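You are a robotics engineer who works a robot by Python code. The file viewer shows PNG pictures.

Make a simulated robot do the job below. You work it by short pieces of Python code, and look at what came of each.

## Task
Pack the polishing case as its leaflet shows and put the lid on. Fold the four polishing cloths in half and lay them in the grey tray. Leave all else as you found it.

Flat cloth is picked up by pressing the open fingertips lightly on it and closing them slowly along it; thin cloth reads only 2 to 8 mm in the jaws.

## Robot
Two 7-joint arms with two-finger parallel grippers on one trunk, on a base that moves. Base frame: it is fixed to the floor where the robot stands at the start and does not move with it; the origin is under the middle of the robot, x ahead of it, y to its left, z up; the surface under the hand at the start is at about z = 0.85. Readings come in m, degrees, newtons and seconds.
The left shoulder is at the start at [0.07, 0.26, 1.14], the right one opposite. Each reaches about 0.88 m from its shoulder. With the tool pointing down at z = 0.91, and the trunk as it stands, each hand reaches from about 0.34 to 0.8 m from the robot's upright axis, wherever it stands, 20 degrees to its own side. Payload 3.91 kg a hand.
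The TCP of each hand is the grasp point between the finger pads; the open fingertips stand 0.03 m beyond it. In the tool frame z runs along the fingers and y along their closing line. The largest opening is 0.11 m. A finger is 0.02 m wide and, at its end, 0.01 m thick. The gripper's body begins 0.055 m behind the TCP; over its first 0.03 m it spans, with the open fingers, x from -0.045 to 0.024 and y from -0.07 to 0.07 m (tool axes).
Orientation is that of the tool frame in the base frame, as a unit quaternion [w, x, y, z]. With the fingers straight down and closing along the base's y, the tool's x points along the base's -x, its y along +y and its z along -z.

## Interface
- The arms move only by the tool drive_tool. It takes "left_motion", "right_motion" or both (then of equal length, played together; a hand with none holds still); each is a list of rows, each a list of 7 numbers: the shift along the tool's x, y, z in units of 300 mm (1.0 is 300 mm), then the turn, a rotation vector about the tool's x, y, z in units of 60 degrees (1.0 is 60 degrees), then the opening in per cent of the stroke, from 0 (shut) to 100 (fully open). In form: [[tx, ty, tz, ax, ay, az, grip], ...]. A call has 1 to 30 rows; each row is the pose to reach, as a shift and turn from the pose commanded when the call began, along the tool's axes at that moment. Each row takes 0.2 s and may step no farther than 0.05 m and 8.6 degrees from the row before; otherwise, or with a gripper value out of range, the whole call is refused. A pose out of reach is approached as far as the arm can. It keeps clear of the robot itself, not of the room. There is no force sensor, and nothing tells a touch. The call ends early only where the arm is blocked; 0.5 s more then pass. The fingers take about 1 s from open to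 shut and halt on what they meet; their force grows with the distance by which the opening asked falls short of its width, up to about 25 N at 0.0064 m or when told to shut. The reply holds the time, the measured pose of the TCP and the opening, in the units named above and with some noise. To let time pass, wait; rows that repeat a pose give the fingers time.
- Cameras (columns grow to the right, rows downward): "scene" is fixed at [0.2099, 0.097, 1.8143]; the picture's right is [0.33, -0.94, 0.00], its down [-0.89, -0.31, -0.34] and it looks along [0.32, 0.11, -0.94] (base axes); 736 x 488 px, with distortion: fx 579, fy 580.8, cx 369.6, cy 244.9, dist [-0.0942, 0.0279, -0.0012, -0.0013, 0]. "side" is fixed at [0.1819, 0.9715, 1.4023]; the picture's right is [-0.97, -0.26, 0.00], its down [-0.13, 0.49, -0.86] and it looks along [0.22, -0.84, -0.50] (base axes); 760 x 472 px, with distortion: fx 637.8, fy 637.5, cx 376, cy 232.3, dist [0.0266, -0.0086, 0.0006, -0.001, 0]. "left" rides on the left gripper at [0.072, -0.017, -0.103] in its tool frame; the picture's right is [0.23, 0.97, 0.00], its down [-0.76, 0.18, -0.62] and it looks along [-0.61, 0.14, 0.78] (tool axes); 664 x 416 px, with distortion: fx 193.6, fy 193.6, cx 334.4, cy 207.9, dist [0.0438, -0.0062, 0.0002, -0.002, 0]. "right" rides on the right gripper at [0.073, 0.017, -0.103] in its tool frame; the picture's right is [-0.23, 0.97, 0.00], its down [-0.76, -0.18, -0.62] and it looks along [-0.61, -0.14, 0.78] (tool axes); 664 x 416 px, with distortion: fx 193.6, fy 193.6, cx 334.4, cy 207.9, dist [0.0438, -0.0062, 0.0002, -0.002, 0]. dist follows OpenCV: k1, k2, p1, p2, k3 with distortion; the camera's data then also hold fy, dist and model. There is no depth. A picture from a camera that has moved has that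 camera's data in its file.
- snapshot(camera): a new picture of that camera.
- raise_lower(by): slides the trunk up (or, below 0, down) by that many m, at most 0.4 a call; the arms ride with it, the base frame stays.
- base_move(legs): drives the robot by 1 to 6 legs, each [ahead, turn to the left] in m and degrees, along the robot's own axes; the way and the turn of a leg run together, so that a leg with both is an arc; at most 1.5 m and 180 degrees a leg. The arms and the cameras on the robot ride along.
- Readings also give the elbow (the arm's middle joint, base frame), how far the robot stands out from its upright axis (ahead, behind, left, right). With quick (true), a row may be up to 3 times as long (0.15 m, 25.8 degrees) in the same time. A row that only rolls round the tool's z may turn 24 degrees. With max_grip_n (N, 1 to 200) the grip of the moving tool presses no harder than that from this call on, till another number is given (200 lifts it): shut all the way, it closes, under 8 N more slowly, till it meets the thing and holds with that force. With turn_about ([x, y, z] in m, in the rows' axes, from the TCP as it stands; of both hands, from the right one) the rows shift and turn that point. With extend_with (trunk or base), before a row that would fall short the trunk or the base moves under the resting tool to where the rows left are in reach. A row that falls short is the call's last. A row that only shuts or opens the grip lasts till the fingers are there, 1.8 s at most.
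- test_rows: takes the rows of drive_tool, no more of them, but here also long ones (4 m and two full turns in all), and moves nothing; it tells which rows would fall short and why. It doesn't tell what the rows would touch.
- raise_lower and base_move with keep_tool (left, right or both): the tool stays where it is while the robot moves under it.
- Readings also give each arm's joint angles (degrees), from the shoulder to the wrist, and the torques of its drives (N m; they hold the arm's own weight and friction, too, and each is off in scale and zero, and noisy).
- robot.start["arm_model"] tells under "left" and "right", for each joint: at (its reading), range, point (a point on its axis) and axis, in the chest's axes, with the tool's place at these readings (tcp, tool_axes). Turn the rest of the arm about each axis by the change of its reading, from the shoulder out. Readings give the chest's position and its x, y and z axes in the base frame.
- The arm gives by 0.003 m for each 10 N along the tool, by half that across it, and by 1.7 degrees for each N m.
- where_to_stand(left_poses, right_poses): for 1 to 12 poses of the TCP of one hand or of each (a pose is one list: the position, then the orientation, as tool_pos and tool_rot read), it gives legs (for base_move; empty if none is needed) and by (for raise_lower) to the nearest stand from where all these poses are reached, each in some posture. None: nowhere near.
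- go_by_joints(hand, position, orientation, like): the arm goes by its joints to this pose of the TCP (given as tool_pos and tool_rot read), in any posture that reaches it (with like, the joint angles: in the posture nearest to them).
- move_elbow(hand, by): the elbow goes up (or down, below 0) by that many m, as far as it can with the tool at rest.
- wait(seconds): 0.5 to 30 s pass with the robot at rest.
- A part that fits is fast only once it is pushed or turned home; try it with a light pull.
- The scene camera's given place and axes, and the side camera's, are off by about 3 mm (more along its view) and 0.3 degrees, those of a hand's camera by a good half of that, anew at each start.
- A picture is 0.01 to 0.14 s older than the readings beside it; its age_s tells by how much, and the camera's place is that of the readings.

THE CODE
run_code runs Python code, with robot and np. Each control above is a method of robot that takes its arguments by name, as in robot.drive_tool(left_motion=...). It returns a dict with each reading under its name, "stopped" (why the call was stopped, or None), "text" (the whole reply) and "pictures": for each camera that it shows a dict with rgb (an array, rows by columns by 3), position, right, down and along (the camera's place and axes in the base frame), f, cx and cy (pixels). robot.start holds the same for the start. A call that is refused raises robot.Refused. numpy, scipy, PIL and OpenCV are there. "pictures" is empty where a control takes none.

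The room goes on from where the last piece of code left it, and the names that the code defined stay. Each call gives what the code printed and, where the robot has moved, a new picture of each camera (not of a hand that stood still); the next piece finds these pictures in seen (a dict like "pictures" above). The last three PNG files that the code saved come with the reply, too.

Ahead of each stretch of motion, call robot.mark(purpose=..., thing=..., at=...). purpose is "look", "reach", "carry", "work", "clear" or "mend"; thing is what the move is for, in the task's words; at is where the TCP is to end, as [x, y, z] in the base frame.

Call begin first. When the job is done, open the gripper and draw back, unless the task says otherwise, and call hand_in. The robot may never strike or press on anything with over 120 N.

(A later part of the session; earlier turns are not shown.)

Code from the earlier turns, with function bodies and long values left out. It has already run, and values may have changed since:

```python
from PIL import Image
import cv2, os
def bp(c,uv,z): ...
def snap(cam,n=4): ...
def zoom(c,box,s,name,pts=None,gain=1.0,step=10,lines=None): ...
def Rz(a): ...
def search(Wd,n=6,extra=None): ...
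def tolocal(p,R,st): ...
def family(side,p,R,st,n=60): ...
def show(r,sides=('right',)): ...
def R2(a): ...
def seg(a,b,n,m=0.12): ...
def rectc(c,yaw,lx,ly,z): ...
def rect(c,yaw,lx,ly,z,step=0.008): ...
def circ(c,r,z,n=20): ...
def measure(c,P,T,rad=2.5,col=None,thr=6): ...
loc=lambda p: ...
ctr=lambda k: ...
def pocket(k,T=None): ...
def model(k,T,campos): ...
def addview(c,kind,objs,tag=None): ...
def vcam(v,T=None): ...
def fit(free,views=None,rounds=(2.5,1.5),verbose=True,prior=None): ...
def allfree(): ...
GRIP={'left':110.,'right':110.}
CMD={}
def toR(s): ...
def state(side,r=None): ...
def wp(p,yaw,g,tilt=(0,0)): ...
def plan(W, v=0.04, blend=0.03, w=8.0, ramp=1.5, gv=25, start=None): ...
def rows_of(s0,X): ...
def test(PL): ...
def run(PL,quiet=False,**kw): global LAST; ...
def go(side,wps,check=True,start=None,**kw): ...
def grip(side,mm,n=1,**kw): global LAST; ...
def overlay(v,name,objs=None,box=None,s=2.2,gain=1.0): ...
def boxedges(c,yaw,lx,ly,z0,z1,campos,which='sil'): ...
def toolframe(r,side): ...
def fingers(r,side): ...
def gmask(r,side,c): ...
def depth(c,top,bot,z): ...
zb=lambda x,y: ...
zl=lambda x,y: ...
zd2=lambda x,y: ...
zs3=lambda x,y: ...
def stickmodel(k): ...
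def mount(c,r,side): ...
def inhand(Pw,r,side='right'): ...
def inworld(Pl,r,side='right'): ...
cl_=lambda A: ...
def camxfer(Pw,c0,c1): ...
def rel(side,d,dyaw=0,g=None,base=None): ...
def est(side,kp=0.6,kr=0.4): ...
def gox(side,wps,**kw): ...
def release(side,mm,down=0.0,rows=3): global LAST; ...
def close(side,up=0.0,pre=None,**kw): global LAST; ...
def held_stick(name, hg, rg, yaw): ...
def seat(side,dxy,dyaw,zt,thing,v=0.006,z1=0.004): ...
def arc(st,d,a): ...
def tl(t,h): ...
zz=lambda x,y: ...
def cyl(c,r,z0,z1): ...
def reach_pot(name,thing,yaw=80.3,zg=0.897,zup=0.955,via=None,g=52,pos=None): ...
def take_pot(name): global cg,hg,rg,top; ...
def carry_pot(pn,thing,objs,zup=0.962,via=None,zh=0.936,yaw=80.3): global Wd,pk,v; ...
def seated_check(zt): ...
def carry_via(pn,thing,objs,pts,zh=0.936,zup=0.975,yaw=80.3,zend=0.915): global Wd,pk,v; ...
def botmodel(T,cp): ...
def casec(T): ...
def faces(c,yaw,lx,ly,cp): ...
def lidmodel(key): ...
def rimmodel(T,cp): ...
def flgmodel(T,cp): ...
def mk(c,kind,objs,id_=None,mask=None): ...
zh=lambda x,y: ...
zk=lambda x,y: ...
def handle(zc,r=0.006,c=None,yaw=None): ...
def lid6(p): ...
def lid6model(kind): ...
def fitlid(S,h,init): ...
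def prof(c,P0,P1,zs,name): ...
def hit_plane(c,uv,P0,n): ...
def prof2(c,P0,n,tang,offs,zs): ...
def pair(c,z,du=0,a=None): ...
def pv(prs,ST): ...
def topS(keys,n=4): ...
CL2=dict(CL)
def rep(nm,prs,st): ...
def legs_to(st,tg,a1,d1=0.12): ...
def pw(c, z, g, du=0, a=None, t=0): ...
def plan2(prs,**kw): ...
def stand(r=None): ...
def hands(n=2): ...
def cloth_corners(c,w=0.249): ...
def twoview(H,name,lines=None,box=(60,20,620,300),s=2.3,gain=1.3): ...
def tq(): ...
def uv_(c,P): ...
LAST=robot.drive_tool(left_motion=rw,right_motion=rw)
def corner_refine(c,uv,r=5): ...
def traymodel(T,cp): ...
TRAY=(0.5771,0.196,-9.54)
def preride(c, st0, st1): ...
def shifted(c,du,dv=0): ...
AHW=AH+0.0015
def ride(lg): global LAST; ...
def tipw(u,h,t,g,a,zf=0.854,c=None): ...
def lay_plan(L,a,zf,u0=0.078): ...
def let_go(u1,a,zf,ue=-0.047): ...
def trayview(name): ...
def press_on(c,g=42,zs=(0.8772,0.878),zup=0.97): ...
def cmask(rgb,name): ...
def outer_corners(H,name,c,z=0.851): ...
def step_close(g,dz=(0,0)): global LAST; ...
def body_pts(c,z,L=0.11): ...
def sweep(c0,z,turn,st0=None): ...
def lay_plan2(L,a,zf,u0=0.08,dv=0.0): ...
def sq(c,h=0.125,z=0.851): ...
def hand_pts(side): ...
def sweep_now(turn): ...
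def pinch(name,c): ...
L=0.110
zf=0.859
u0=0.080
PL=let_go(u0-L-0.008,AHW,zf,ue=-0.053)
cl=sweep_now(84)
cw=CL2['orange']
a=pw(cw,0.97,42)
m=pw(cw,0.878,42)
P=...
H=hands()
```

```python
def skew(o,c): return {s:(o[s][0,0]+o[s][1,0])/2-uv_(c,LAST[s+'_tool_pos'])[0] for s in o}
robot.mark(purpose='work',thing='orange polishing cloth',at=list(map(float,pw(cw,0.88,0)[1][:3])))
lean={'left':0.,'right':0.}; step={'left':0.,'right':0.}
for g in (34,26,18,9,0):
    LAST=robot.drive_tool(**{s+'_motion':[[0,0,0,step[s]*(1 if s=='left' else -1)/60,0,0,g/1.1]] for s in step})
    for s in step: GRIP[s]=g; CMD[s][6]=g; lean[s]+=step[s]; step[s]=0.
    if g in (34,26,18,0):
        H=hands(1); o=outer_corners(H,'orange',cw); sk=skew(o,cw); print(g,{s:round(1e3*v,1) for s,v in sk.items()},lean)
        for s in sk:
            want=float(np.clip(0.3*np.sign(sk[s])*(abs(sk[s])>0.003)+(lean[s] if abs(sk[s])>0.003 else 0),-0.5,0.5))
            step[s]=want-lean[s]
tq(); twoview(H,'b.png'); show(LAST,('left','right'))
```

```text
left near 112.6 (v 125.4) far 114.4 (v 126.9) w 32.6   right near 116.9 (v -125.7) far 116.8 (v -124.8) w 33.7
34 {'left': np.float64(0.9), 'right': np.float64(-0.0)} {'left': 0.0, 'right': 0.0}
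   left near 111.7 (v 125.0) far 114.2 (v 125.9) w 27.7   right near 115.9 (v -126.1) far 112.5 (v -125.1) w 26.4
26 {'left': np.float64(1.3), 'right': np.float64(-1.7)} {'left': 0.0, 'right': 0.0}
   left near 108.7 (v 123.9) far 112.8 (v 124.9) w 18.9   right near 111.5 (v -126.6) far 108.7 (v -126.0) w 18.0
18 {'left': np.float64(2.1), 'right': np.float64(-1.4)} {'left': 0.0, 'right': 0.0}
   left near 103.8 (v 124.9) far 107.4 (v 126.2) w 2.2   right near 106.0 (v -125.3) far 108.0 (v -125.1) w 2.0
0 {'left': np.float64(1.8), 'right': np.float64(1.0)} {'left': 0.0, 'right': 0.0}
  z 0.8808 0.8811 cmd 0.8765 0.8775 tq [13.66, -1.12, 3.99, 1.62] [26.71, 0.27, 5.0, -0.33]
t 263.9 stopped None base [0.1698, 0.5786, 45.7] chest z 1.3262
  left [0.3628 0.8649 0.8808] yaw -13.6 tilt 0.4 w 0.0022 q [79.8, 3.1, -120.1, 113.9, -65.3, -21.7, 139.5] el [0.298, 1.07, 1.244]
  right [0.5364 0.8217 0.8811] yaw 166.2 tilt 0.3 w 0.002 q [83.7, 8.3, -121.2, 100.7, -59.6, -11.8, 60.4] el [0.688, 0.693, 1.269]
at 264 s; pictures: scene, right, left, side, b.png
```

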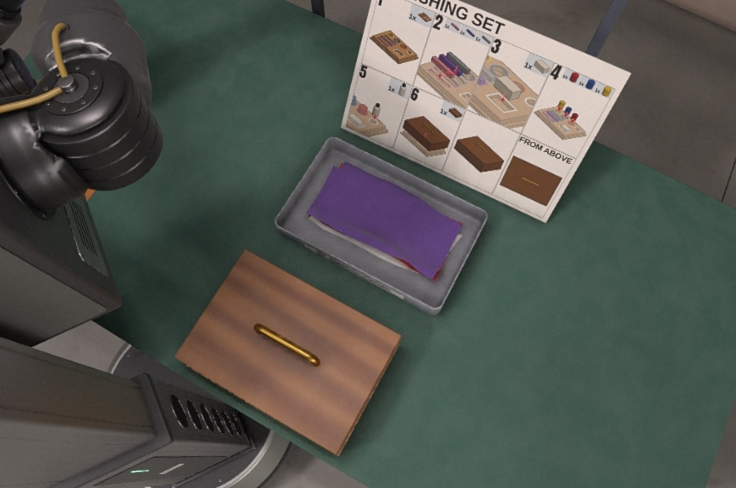

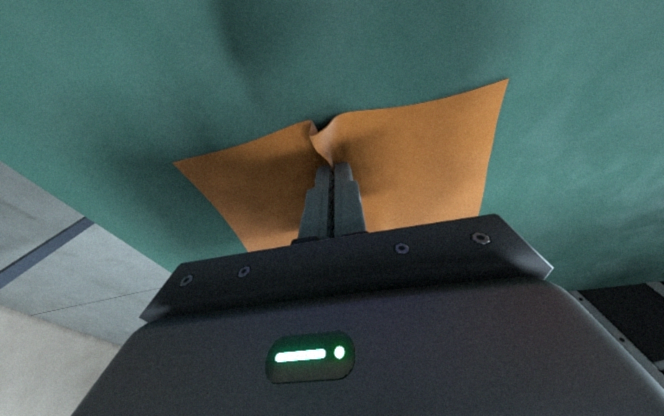

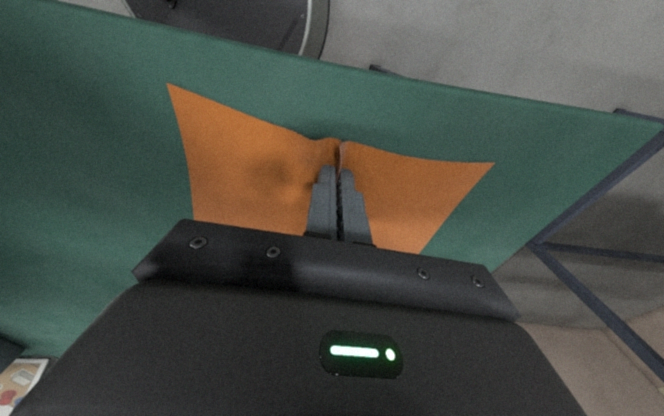

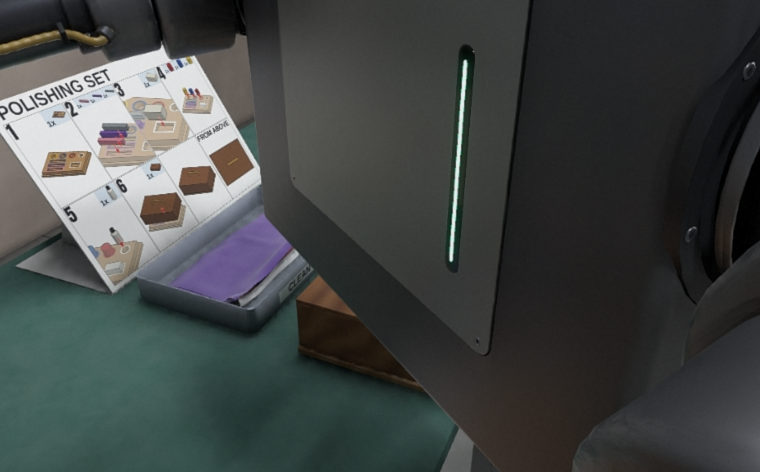

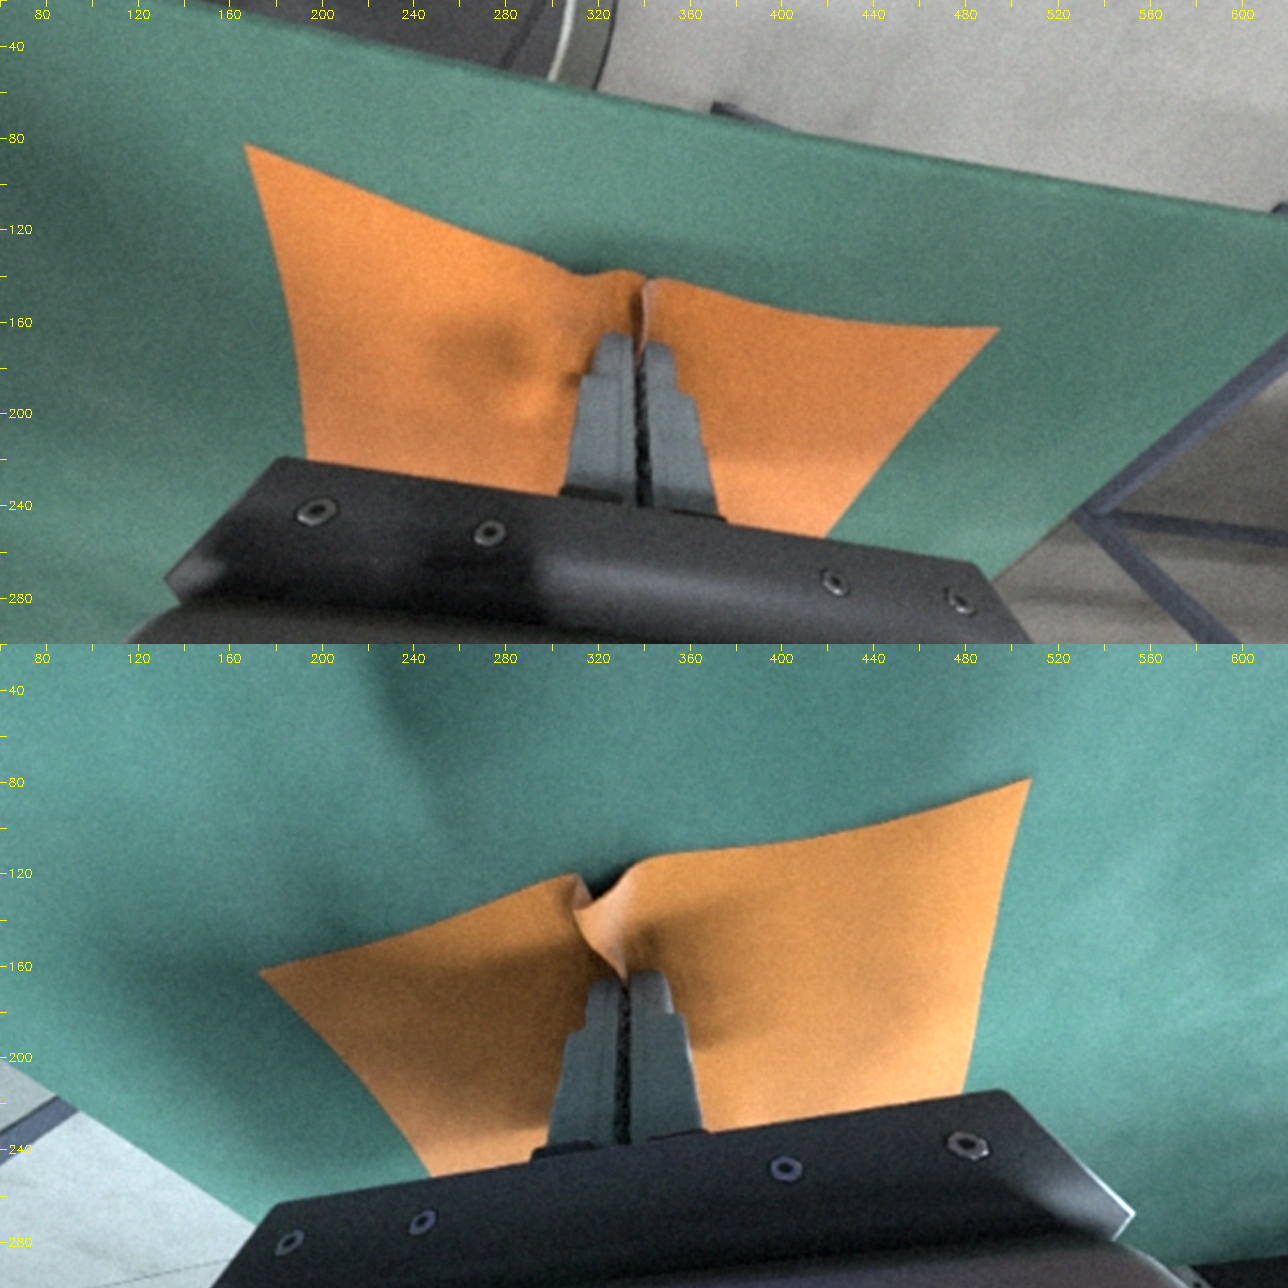

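```python
st0=stand(); turn=-82; st1=arc(st0,0,turn)
for du,dv,dy in ((-0.03,0.04,0),(-0.035,0.055,-3),(-0.03,0.06,-6)):
    c1=shifted(TRAY,du,dv); c1=(c1[0],c1[1],c1[2]+dy); c0=preride(c1,st0,st1); cl=sweep(c0,1.07,turn); print(np.round(c0,3),cl.min())
    if cl.min()>0.05: break
assert cl.min()>0.04
robot.mark(purpose='work',thing='orange polishing cloth',at=list(map(float,pw(c0,1.07,0)[1][:3])))
cm=(cw[0]+0.15*(c0[0]-cw[0]),cw[1]+0.15*(c0[1]-cw[1]),cw[2])
PL=plan2([pw(cw,0.93,0),pw(cm,1.03,0,a=AHW),pw(c0,1.07,0,a=AHW)],v=[0.014,0.023,0.022],blend=[0.01,0.04,0],w=4.5,ramp=2.0,start={s:CMD[s].copy() for s in CMD})
assert 'every row' in test(PL)
run(PL)
H=hands(); twoview(H,'b.png')
```

```text
[ 0.556  0.909 72.46 ] 0.049
[ 0.54   0.909 69.46 ] 0.065
test (15 rows): every row is in reach
t 267.4 stopped None base [0.1698, 0.5786, 45.7] chest z 1.326
  left [0.455  0.9408 1.0707] yaw -20.6 tilt 0.3 w 0.0022 q [105.8, 6.6, -110.5, 107.4, -67.4, 9.6, 123.7] el [0.281, 1.082, 1.419]
  right [0.6262 0.8771 1.0706] yaw 159.4 tilt 0.3 w 0.002 q [104.3, 13.7, -112.2, 95.2, -69.9, 12.3, 57.1] el [0.706, 0.663, 1.407]
at 268 s; pictures: scene, right, left, side, b.png
```

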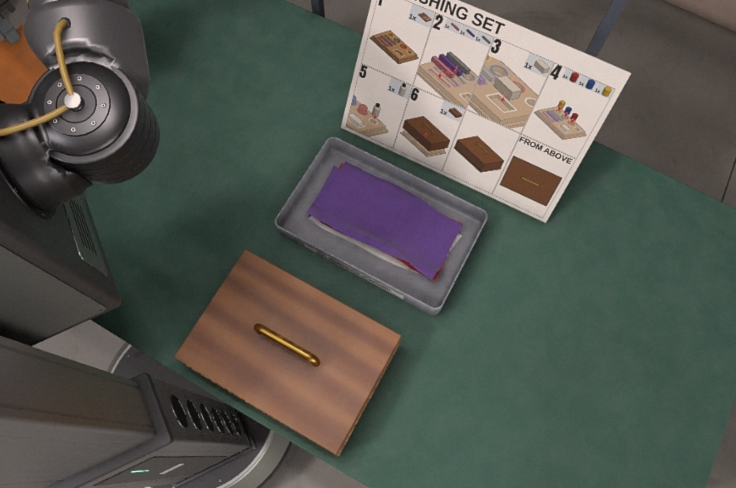

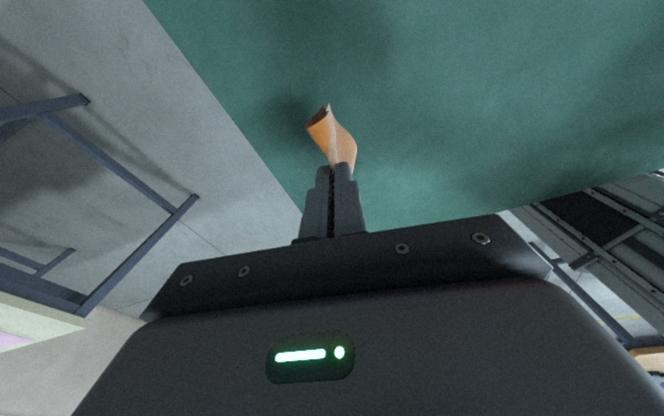

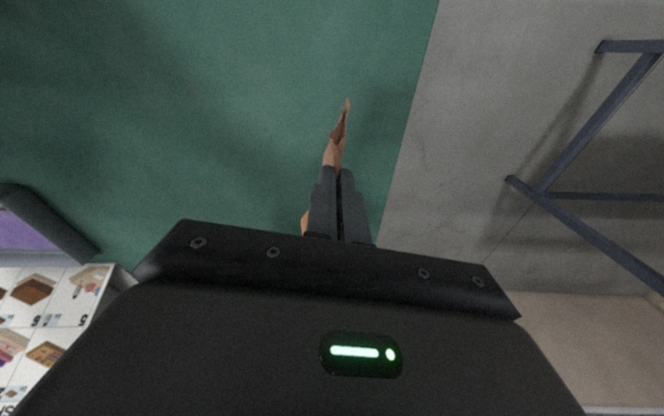

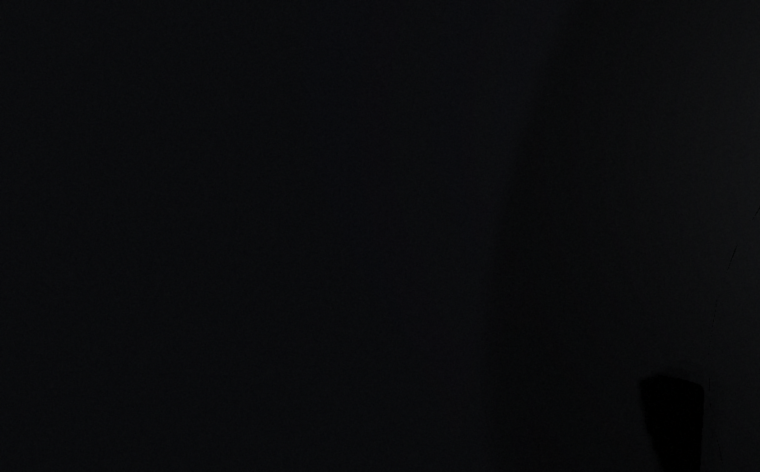

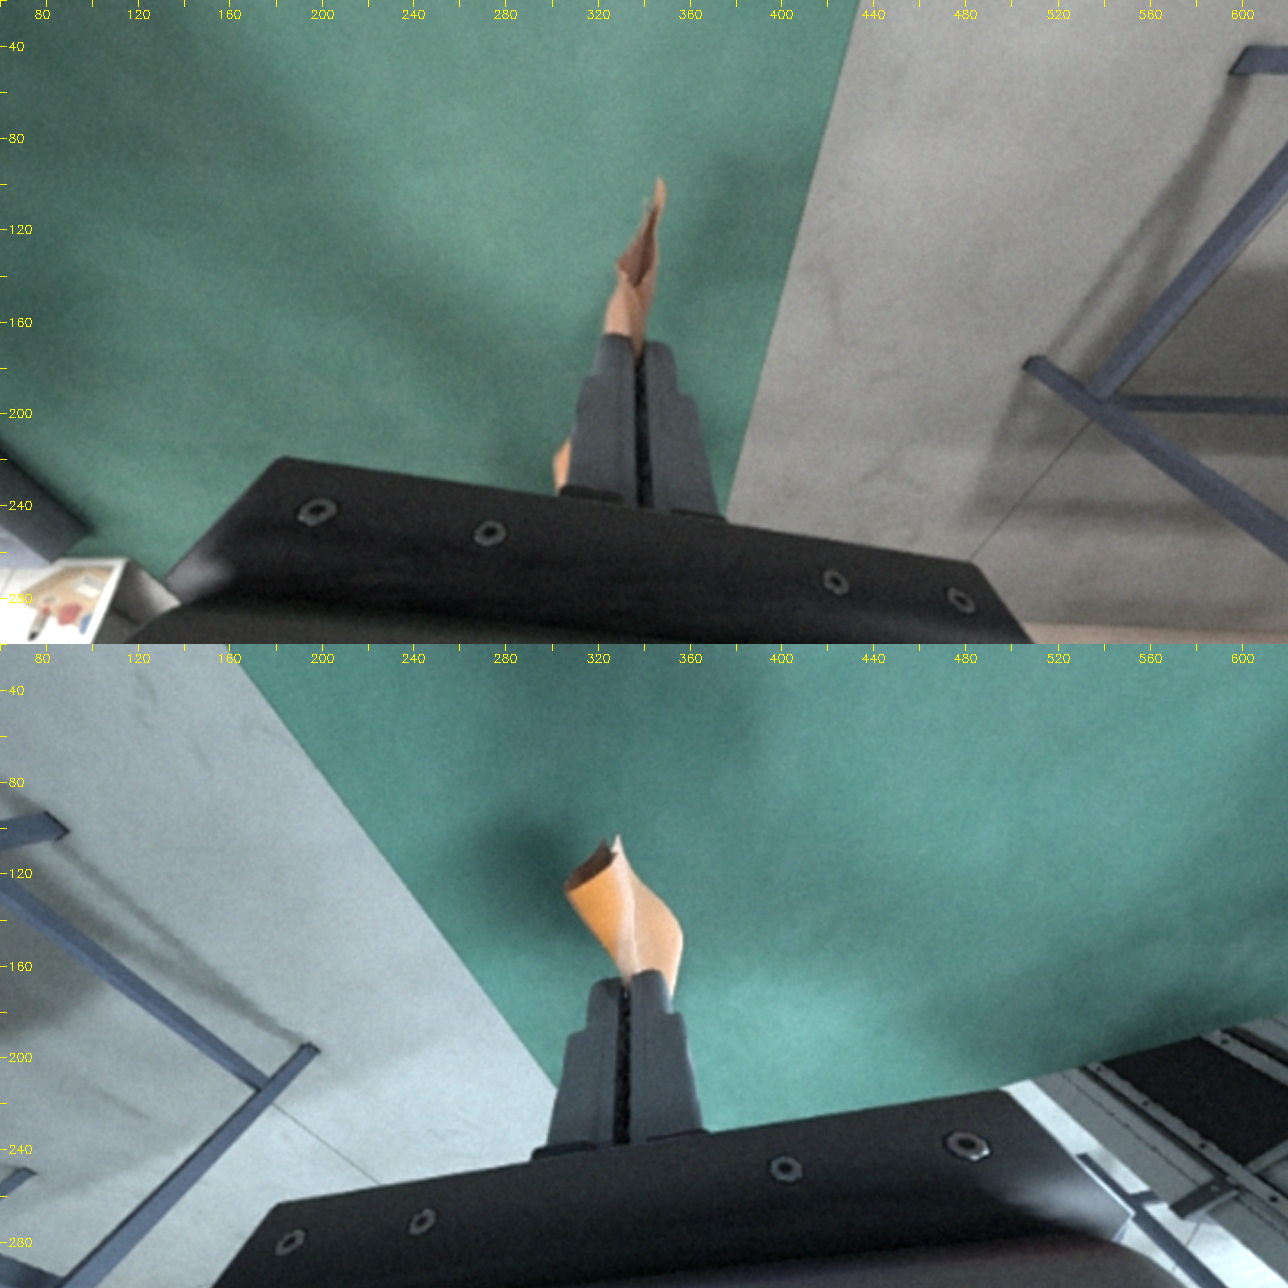

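```python
L=0.107; zf=0.862; u0=0.079
robot.mark(purpose='carry',thing='orange polishing cloth',at=list(map(float,tipw(u0-L-0.008,0.0105,22,0,AHW,zf)[1][:3])))
ride([[0,turn]])
assert min(LAST['left_width'],LAST['right_width'])>0.001
PL=lay_plan2(L,AHW,zf,u0)
assert 'every row' in test(PL)
run(PL); tq()
H=hands(); twoview(H,'b.png')
```

```text
t 272.5 stopped None base [0.1692, 0.5815, -38.6] chest z 1.326
  left [0.5612 0.3304 1.0703] yaw -105.0 tilt 0.5 w 0.0022 q [105.7, 6.8, -110.4, 107.5, -67.3, 9.4, 123.7] el [0.685, 0.518, 1.418]
  right [0.5138 0.1538 1.0704] yaw 75.0 tilt 0.3 w 0.002 q [104.2, 13.7, -112.1, 95.3, -69.9, 12.2, 57.2] el [0.309, 0.053, 1.407]
test (25 rows): every row is in reach
t 278.3 stopped None base [0.1692, 0.5815, -38.6] chest z 1.3243
  left [0.5453 0.2932 0.9009] yaw -99.5 tilt 21.8 w 0.0022 q [86.9, -13.3, -125.7, 90.9, -70.4, -19.3, 136.3] el [0.6, 0.423, 1.287]
  right [0.5159 0.1143 0.9001] yaw 80.4 tilt 22.1 w 0.002 q [84.4, 24.1, -120.0, 96.3, -40.4, -22.3, 37.0] el [0.257, 0.008, 1.274]
  z 0.9009 0.9001 cmd 0.9003 0.9003 tq [19.0, 0.51, 6.0, -0.58] [30.95, 1.4, 6.81, 0.22]
at 278 s; pictures: scene, right, left, side, b.png
```

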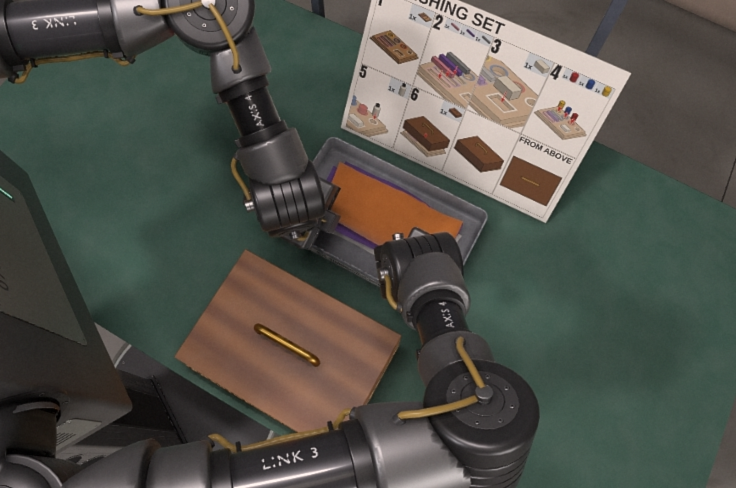

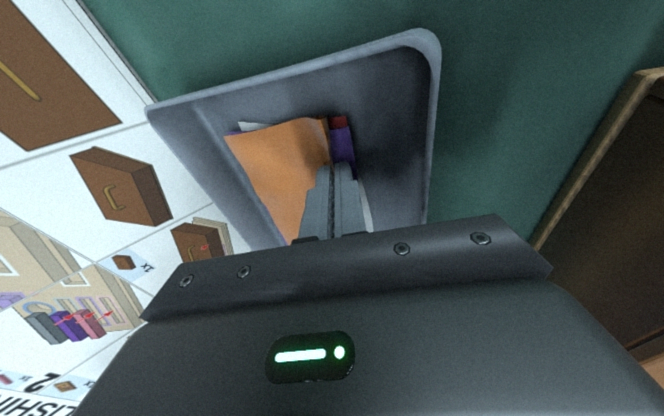

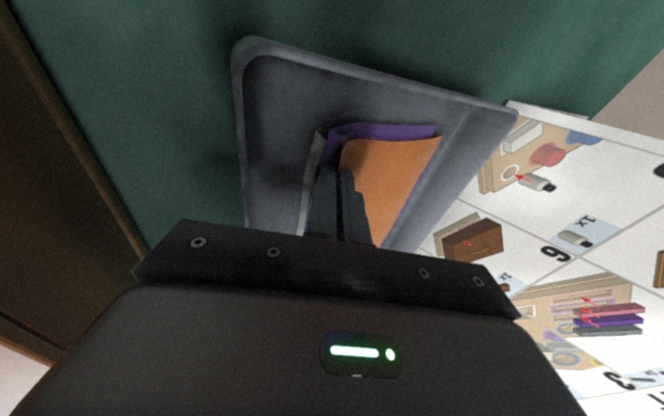

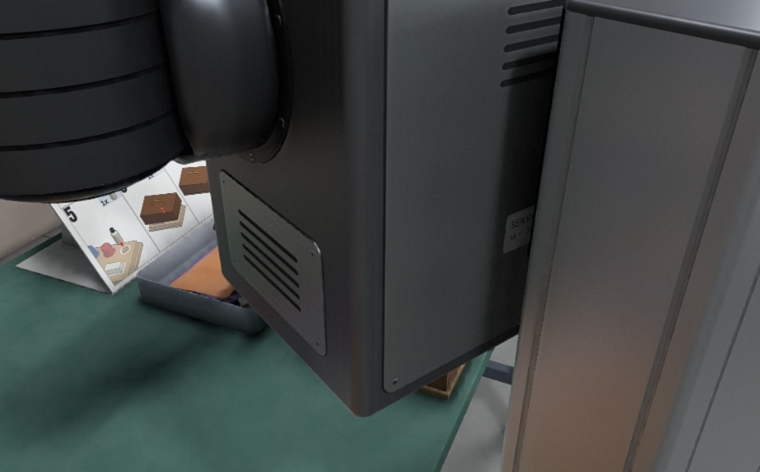

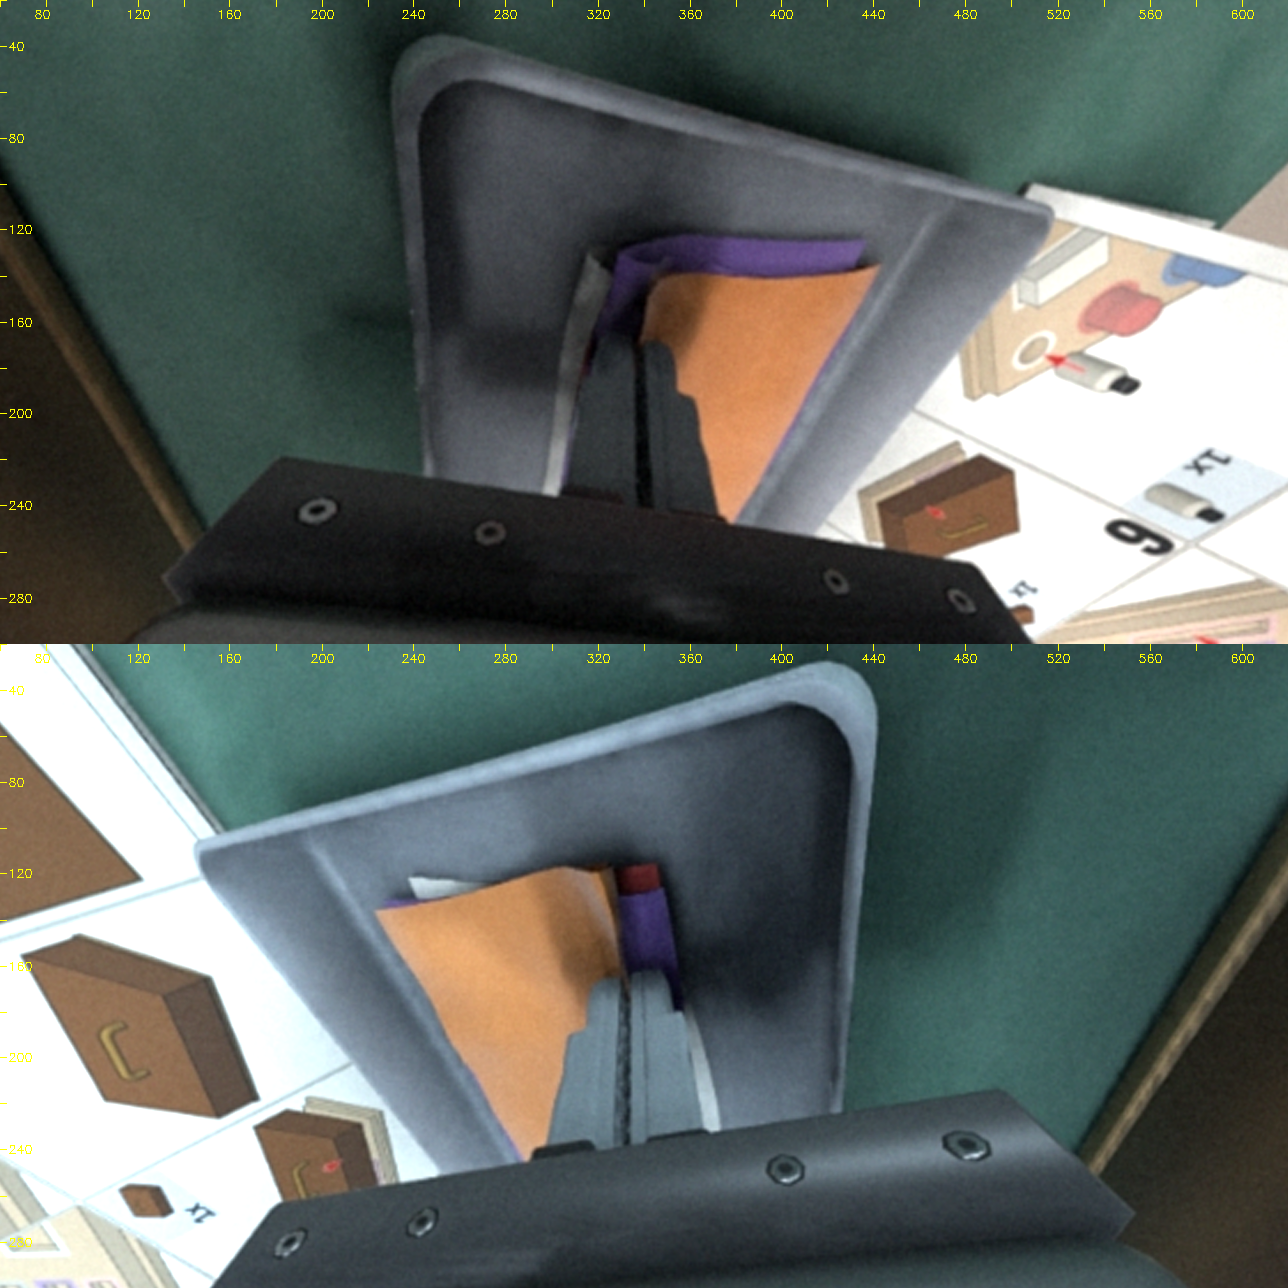

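```python
u1=u0-L-0.008; ue=-0.053; z2=zf+0.0015
W=[tipw(u1-0.006,0.0105,22,14,AHW,z2),tipw(ue,0.0100,22,16,AHW,z2),tipw(ue-0.004,0.05,18,24,AHW,z2),tipw(ue+0.01,0.13,0,50,AHW+0.025,z2),tipw(ue,0.19,0,100,0.17,z2)]
PL=plan2(W,v=[0.004,0.008,0.018,0.03,0.03],blend=[0.002,0.004,0.02,0.03,0],gv=10,w=6)
robot.mark(purpose='clear',thing='orange polishing cloth',at=list(map(float,PL['right'][1][-1,:3])))
assert 'every row' in test(PL)
run(PL)
H,scn=trayview('a.png'); twoview(H,'b.png')
```

```text
test (15 rows): every row is in reach
t 281.8 stopped None base [0.1692, 0.5815, -38.6] chest z 1.3266
  left [0.553  0.3727 1.083 ] yaw -99.5 tilt 0.2 w 0.1001 q [105.7, 11.3, -106.4, 118.0, -71.2, 7.3, 135.0] el [0.702, 0.543, 1.42]
  right [0.4964 0.0374 1.0839] yaw 80.3 tilt 0.1 w 0.1001 q [106.6, 21.6, -118.2, 84.4, -69.4, 17.4, 33.0] el [0.265, 0.022, 1.416]
at 282 s; pictures: scene, right, left, side, a.png, b.png
```

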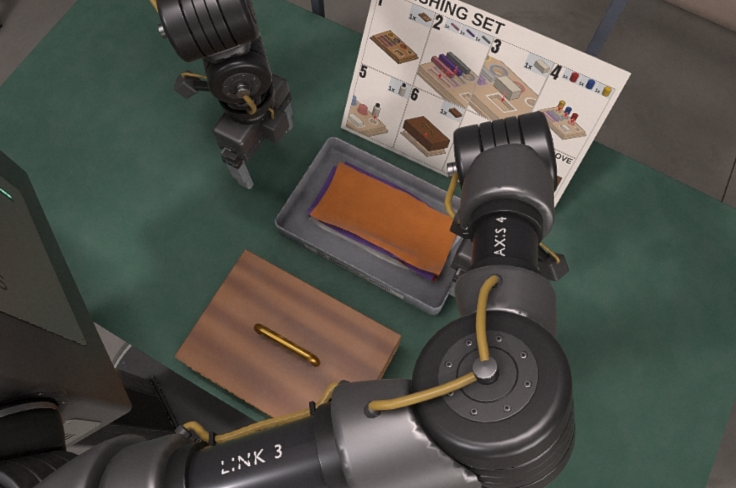

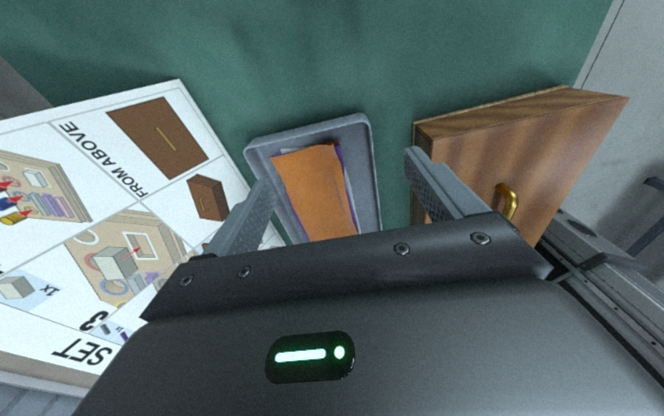

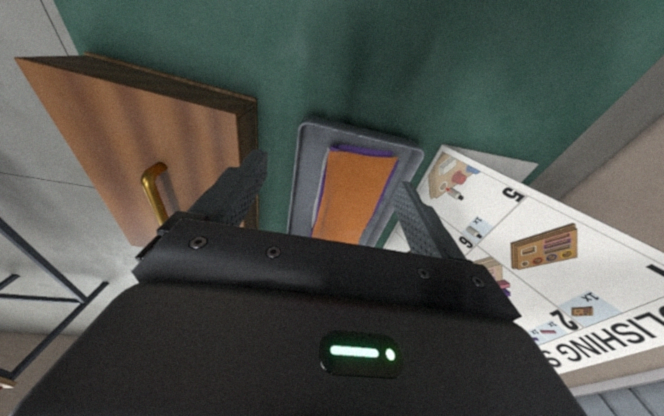

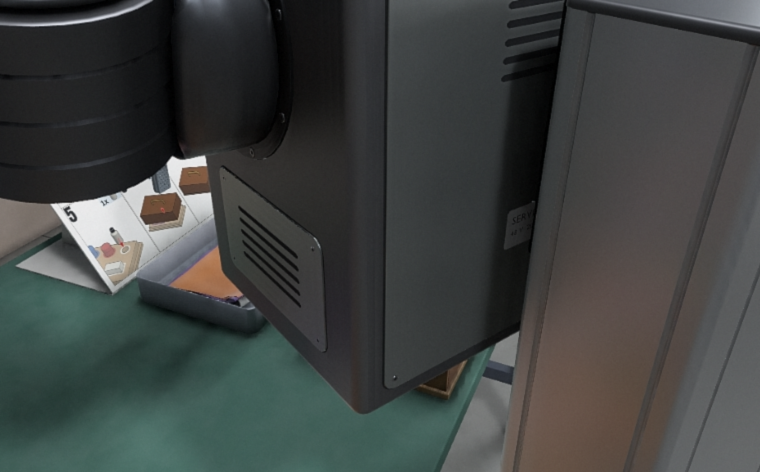

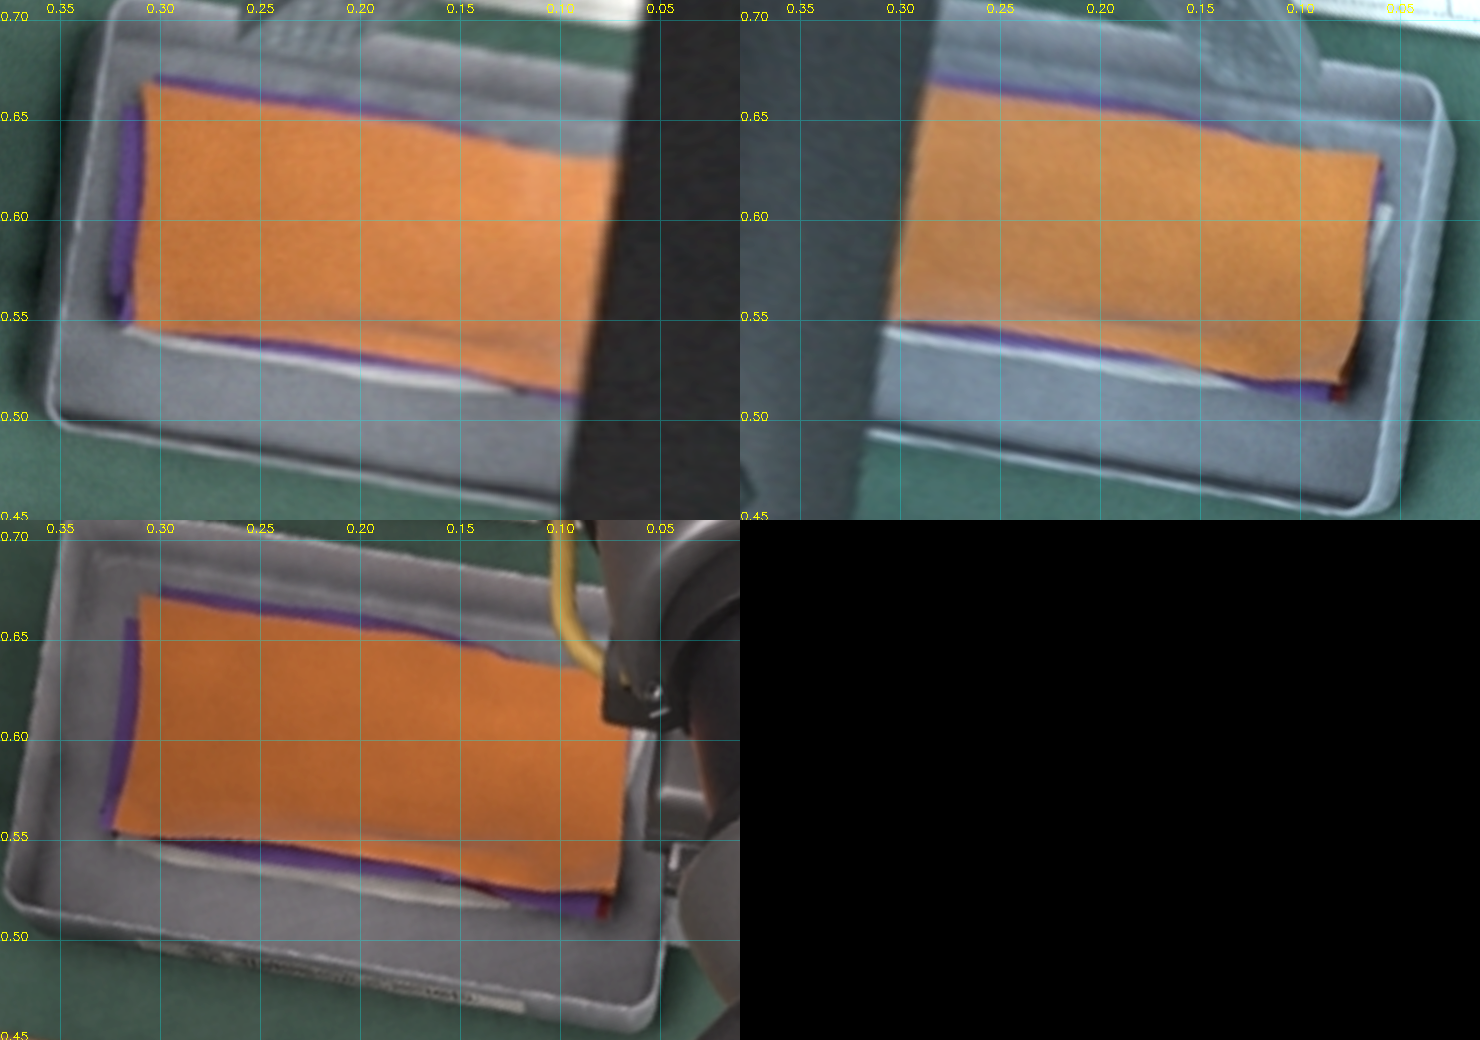

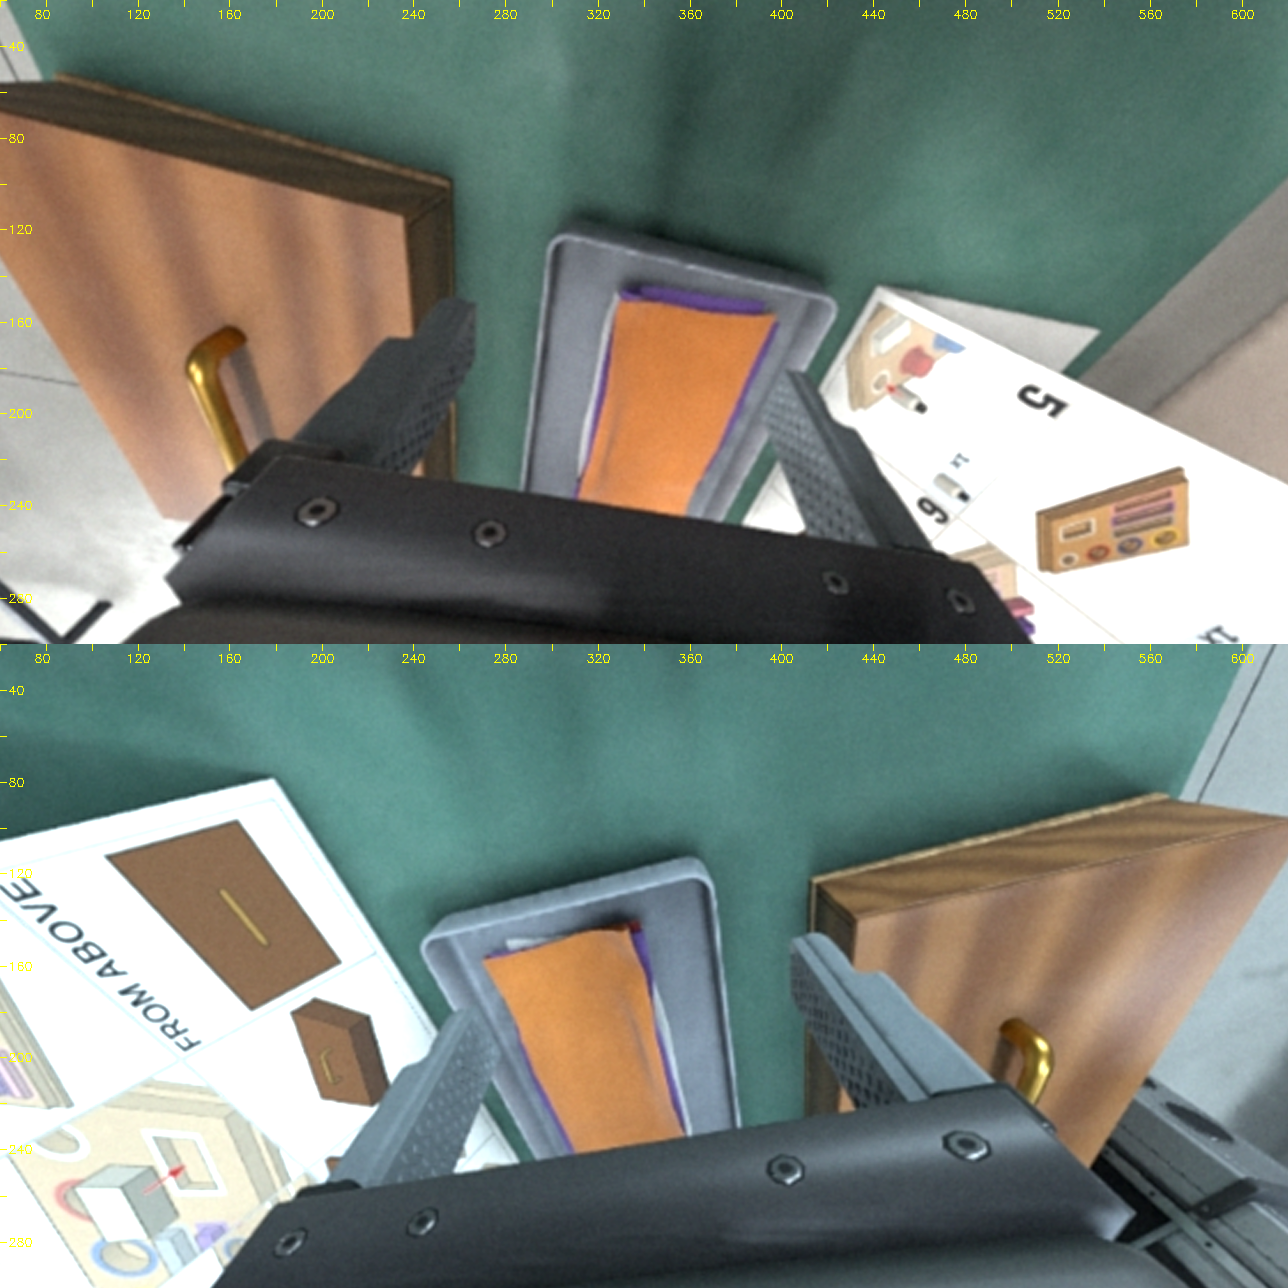

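```python
now=snap('scene',4); s0=robot.start['pictures']['scene']
Image.fromarray(cv2.resize(np.clip((now['rgb'].astype(float)+s0['rgb'])*0.6,0,255).astype(np.uint8),None,fx=1.7,fy=1.7,interpolation=cv2.INTER_CUBIC)).save('a.png')
sd=snap('side',6); H=hands(6)
A=zoom(sd,(120,230,290,345),6,None,gain=1.5); B=zoom(H['right'],(400,70,570,185),6,None,gain=1.3)
Image.fromarray(np.vstack([A,B])).save('b.png')
```

```text
at 282 s; pictures: a.png, b.png
```

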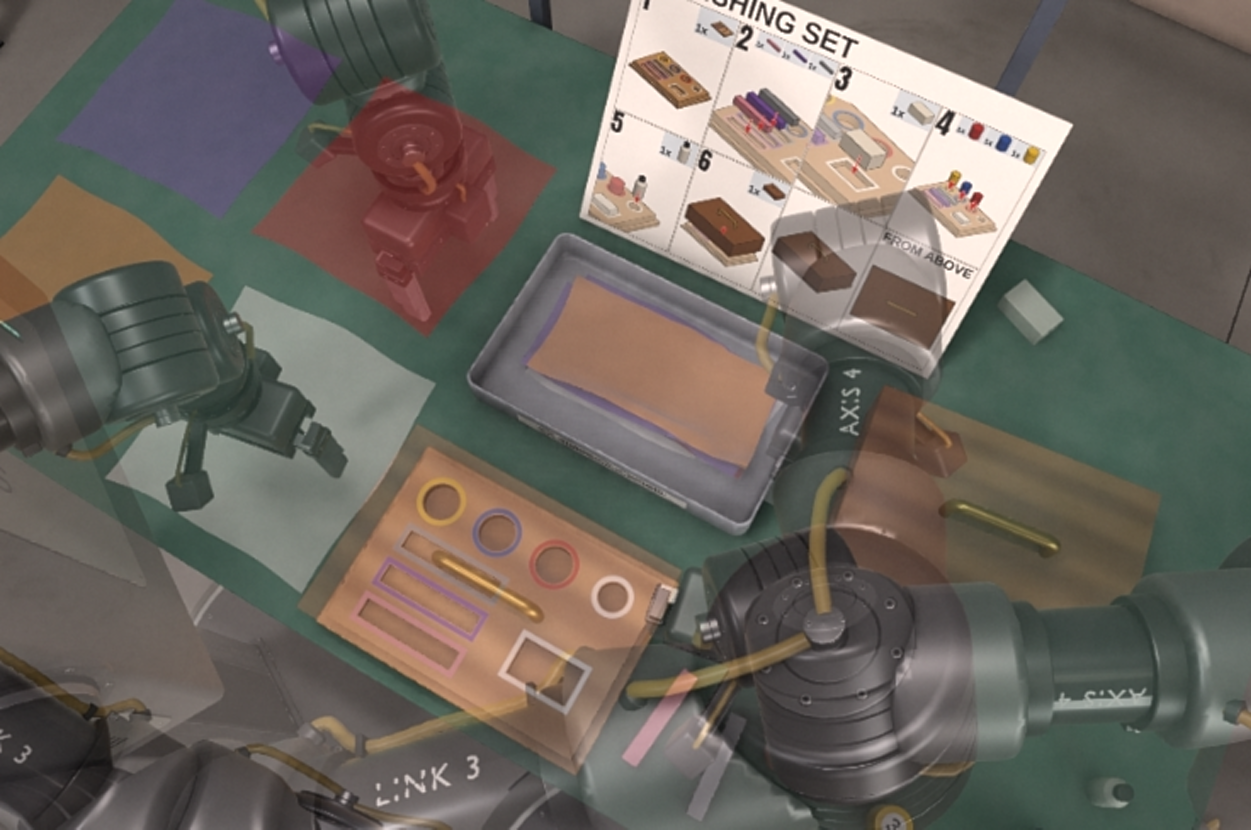

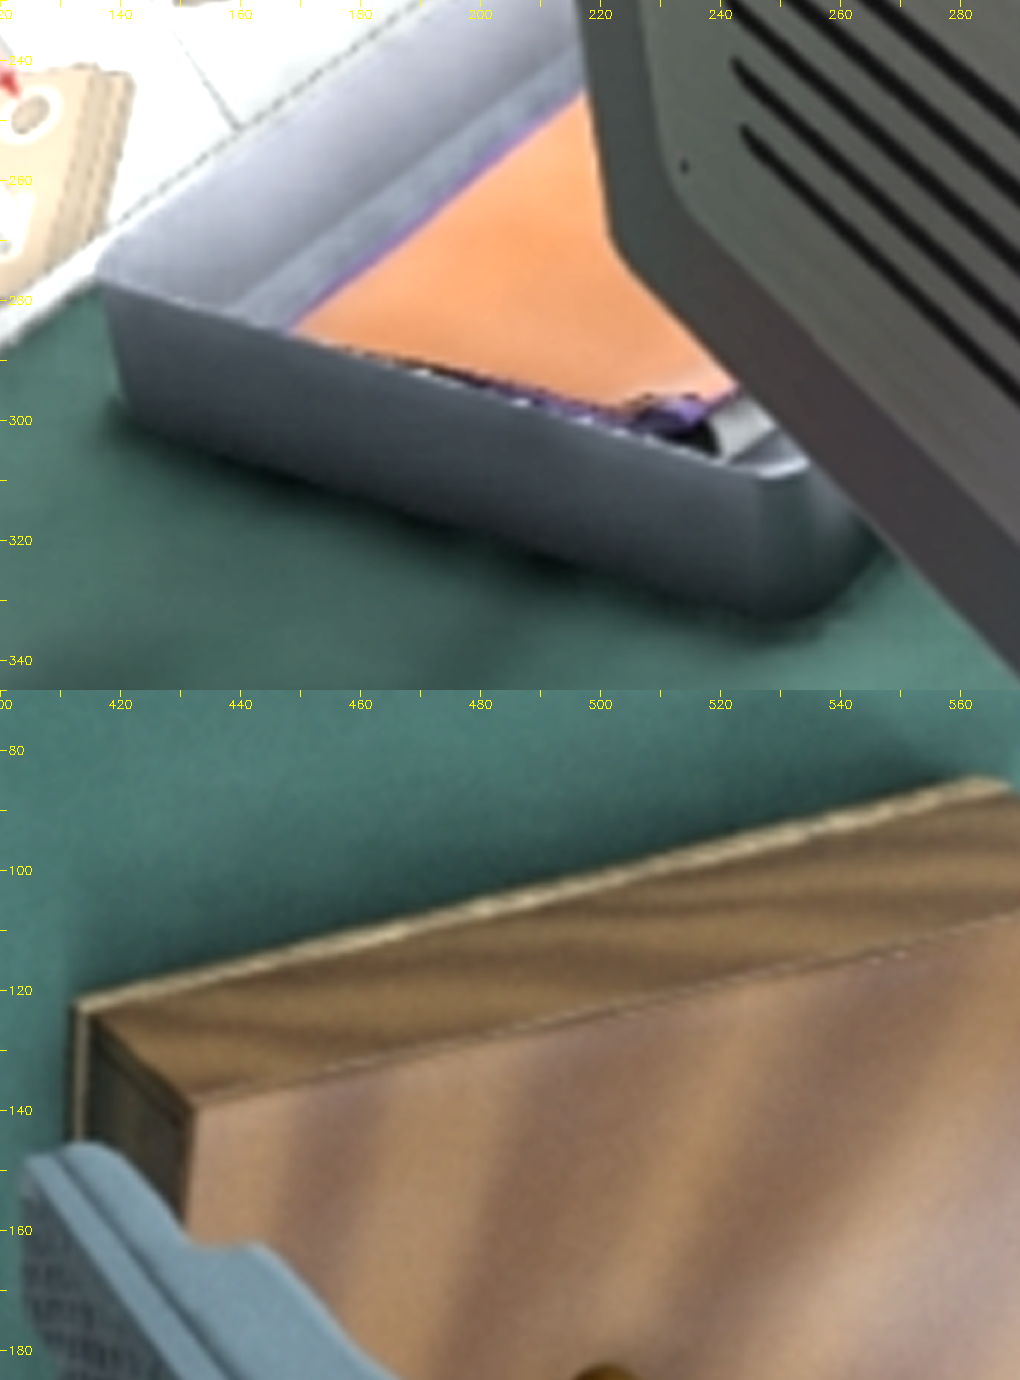

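Request:
hand_in()

```text
Handed in.
```

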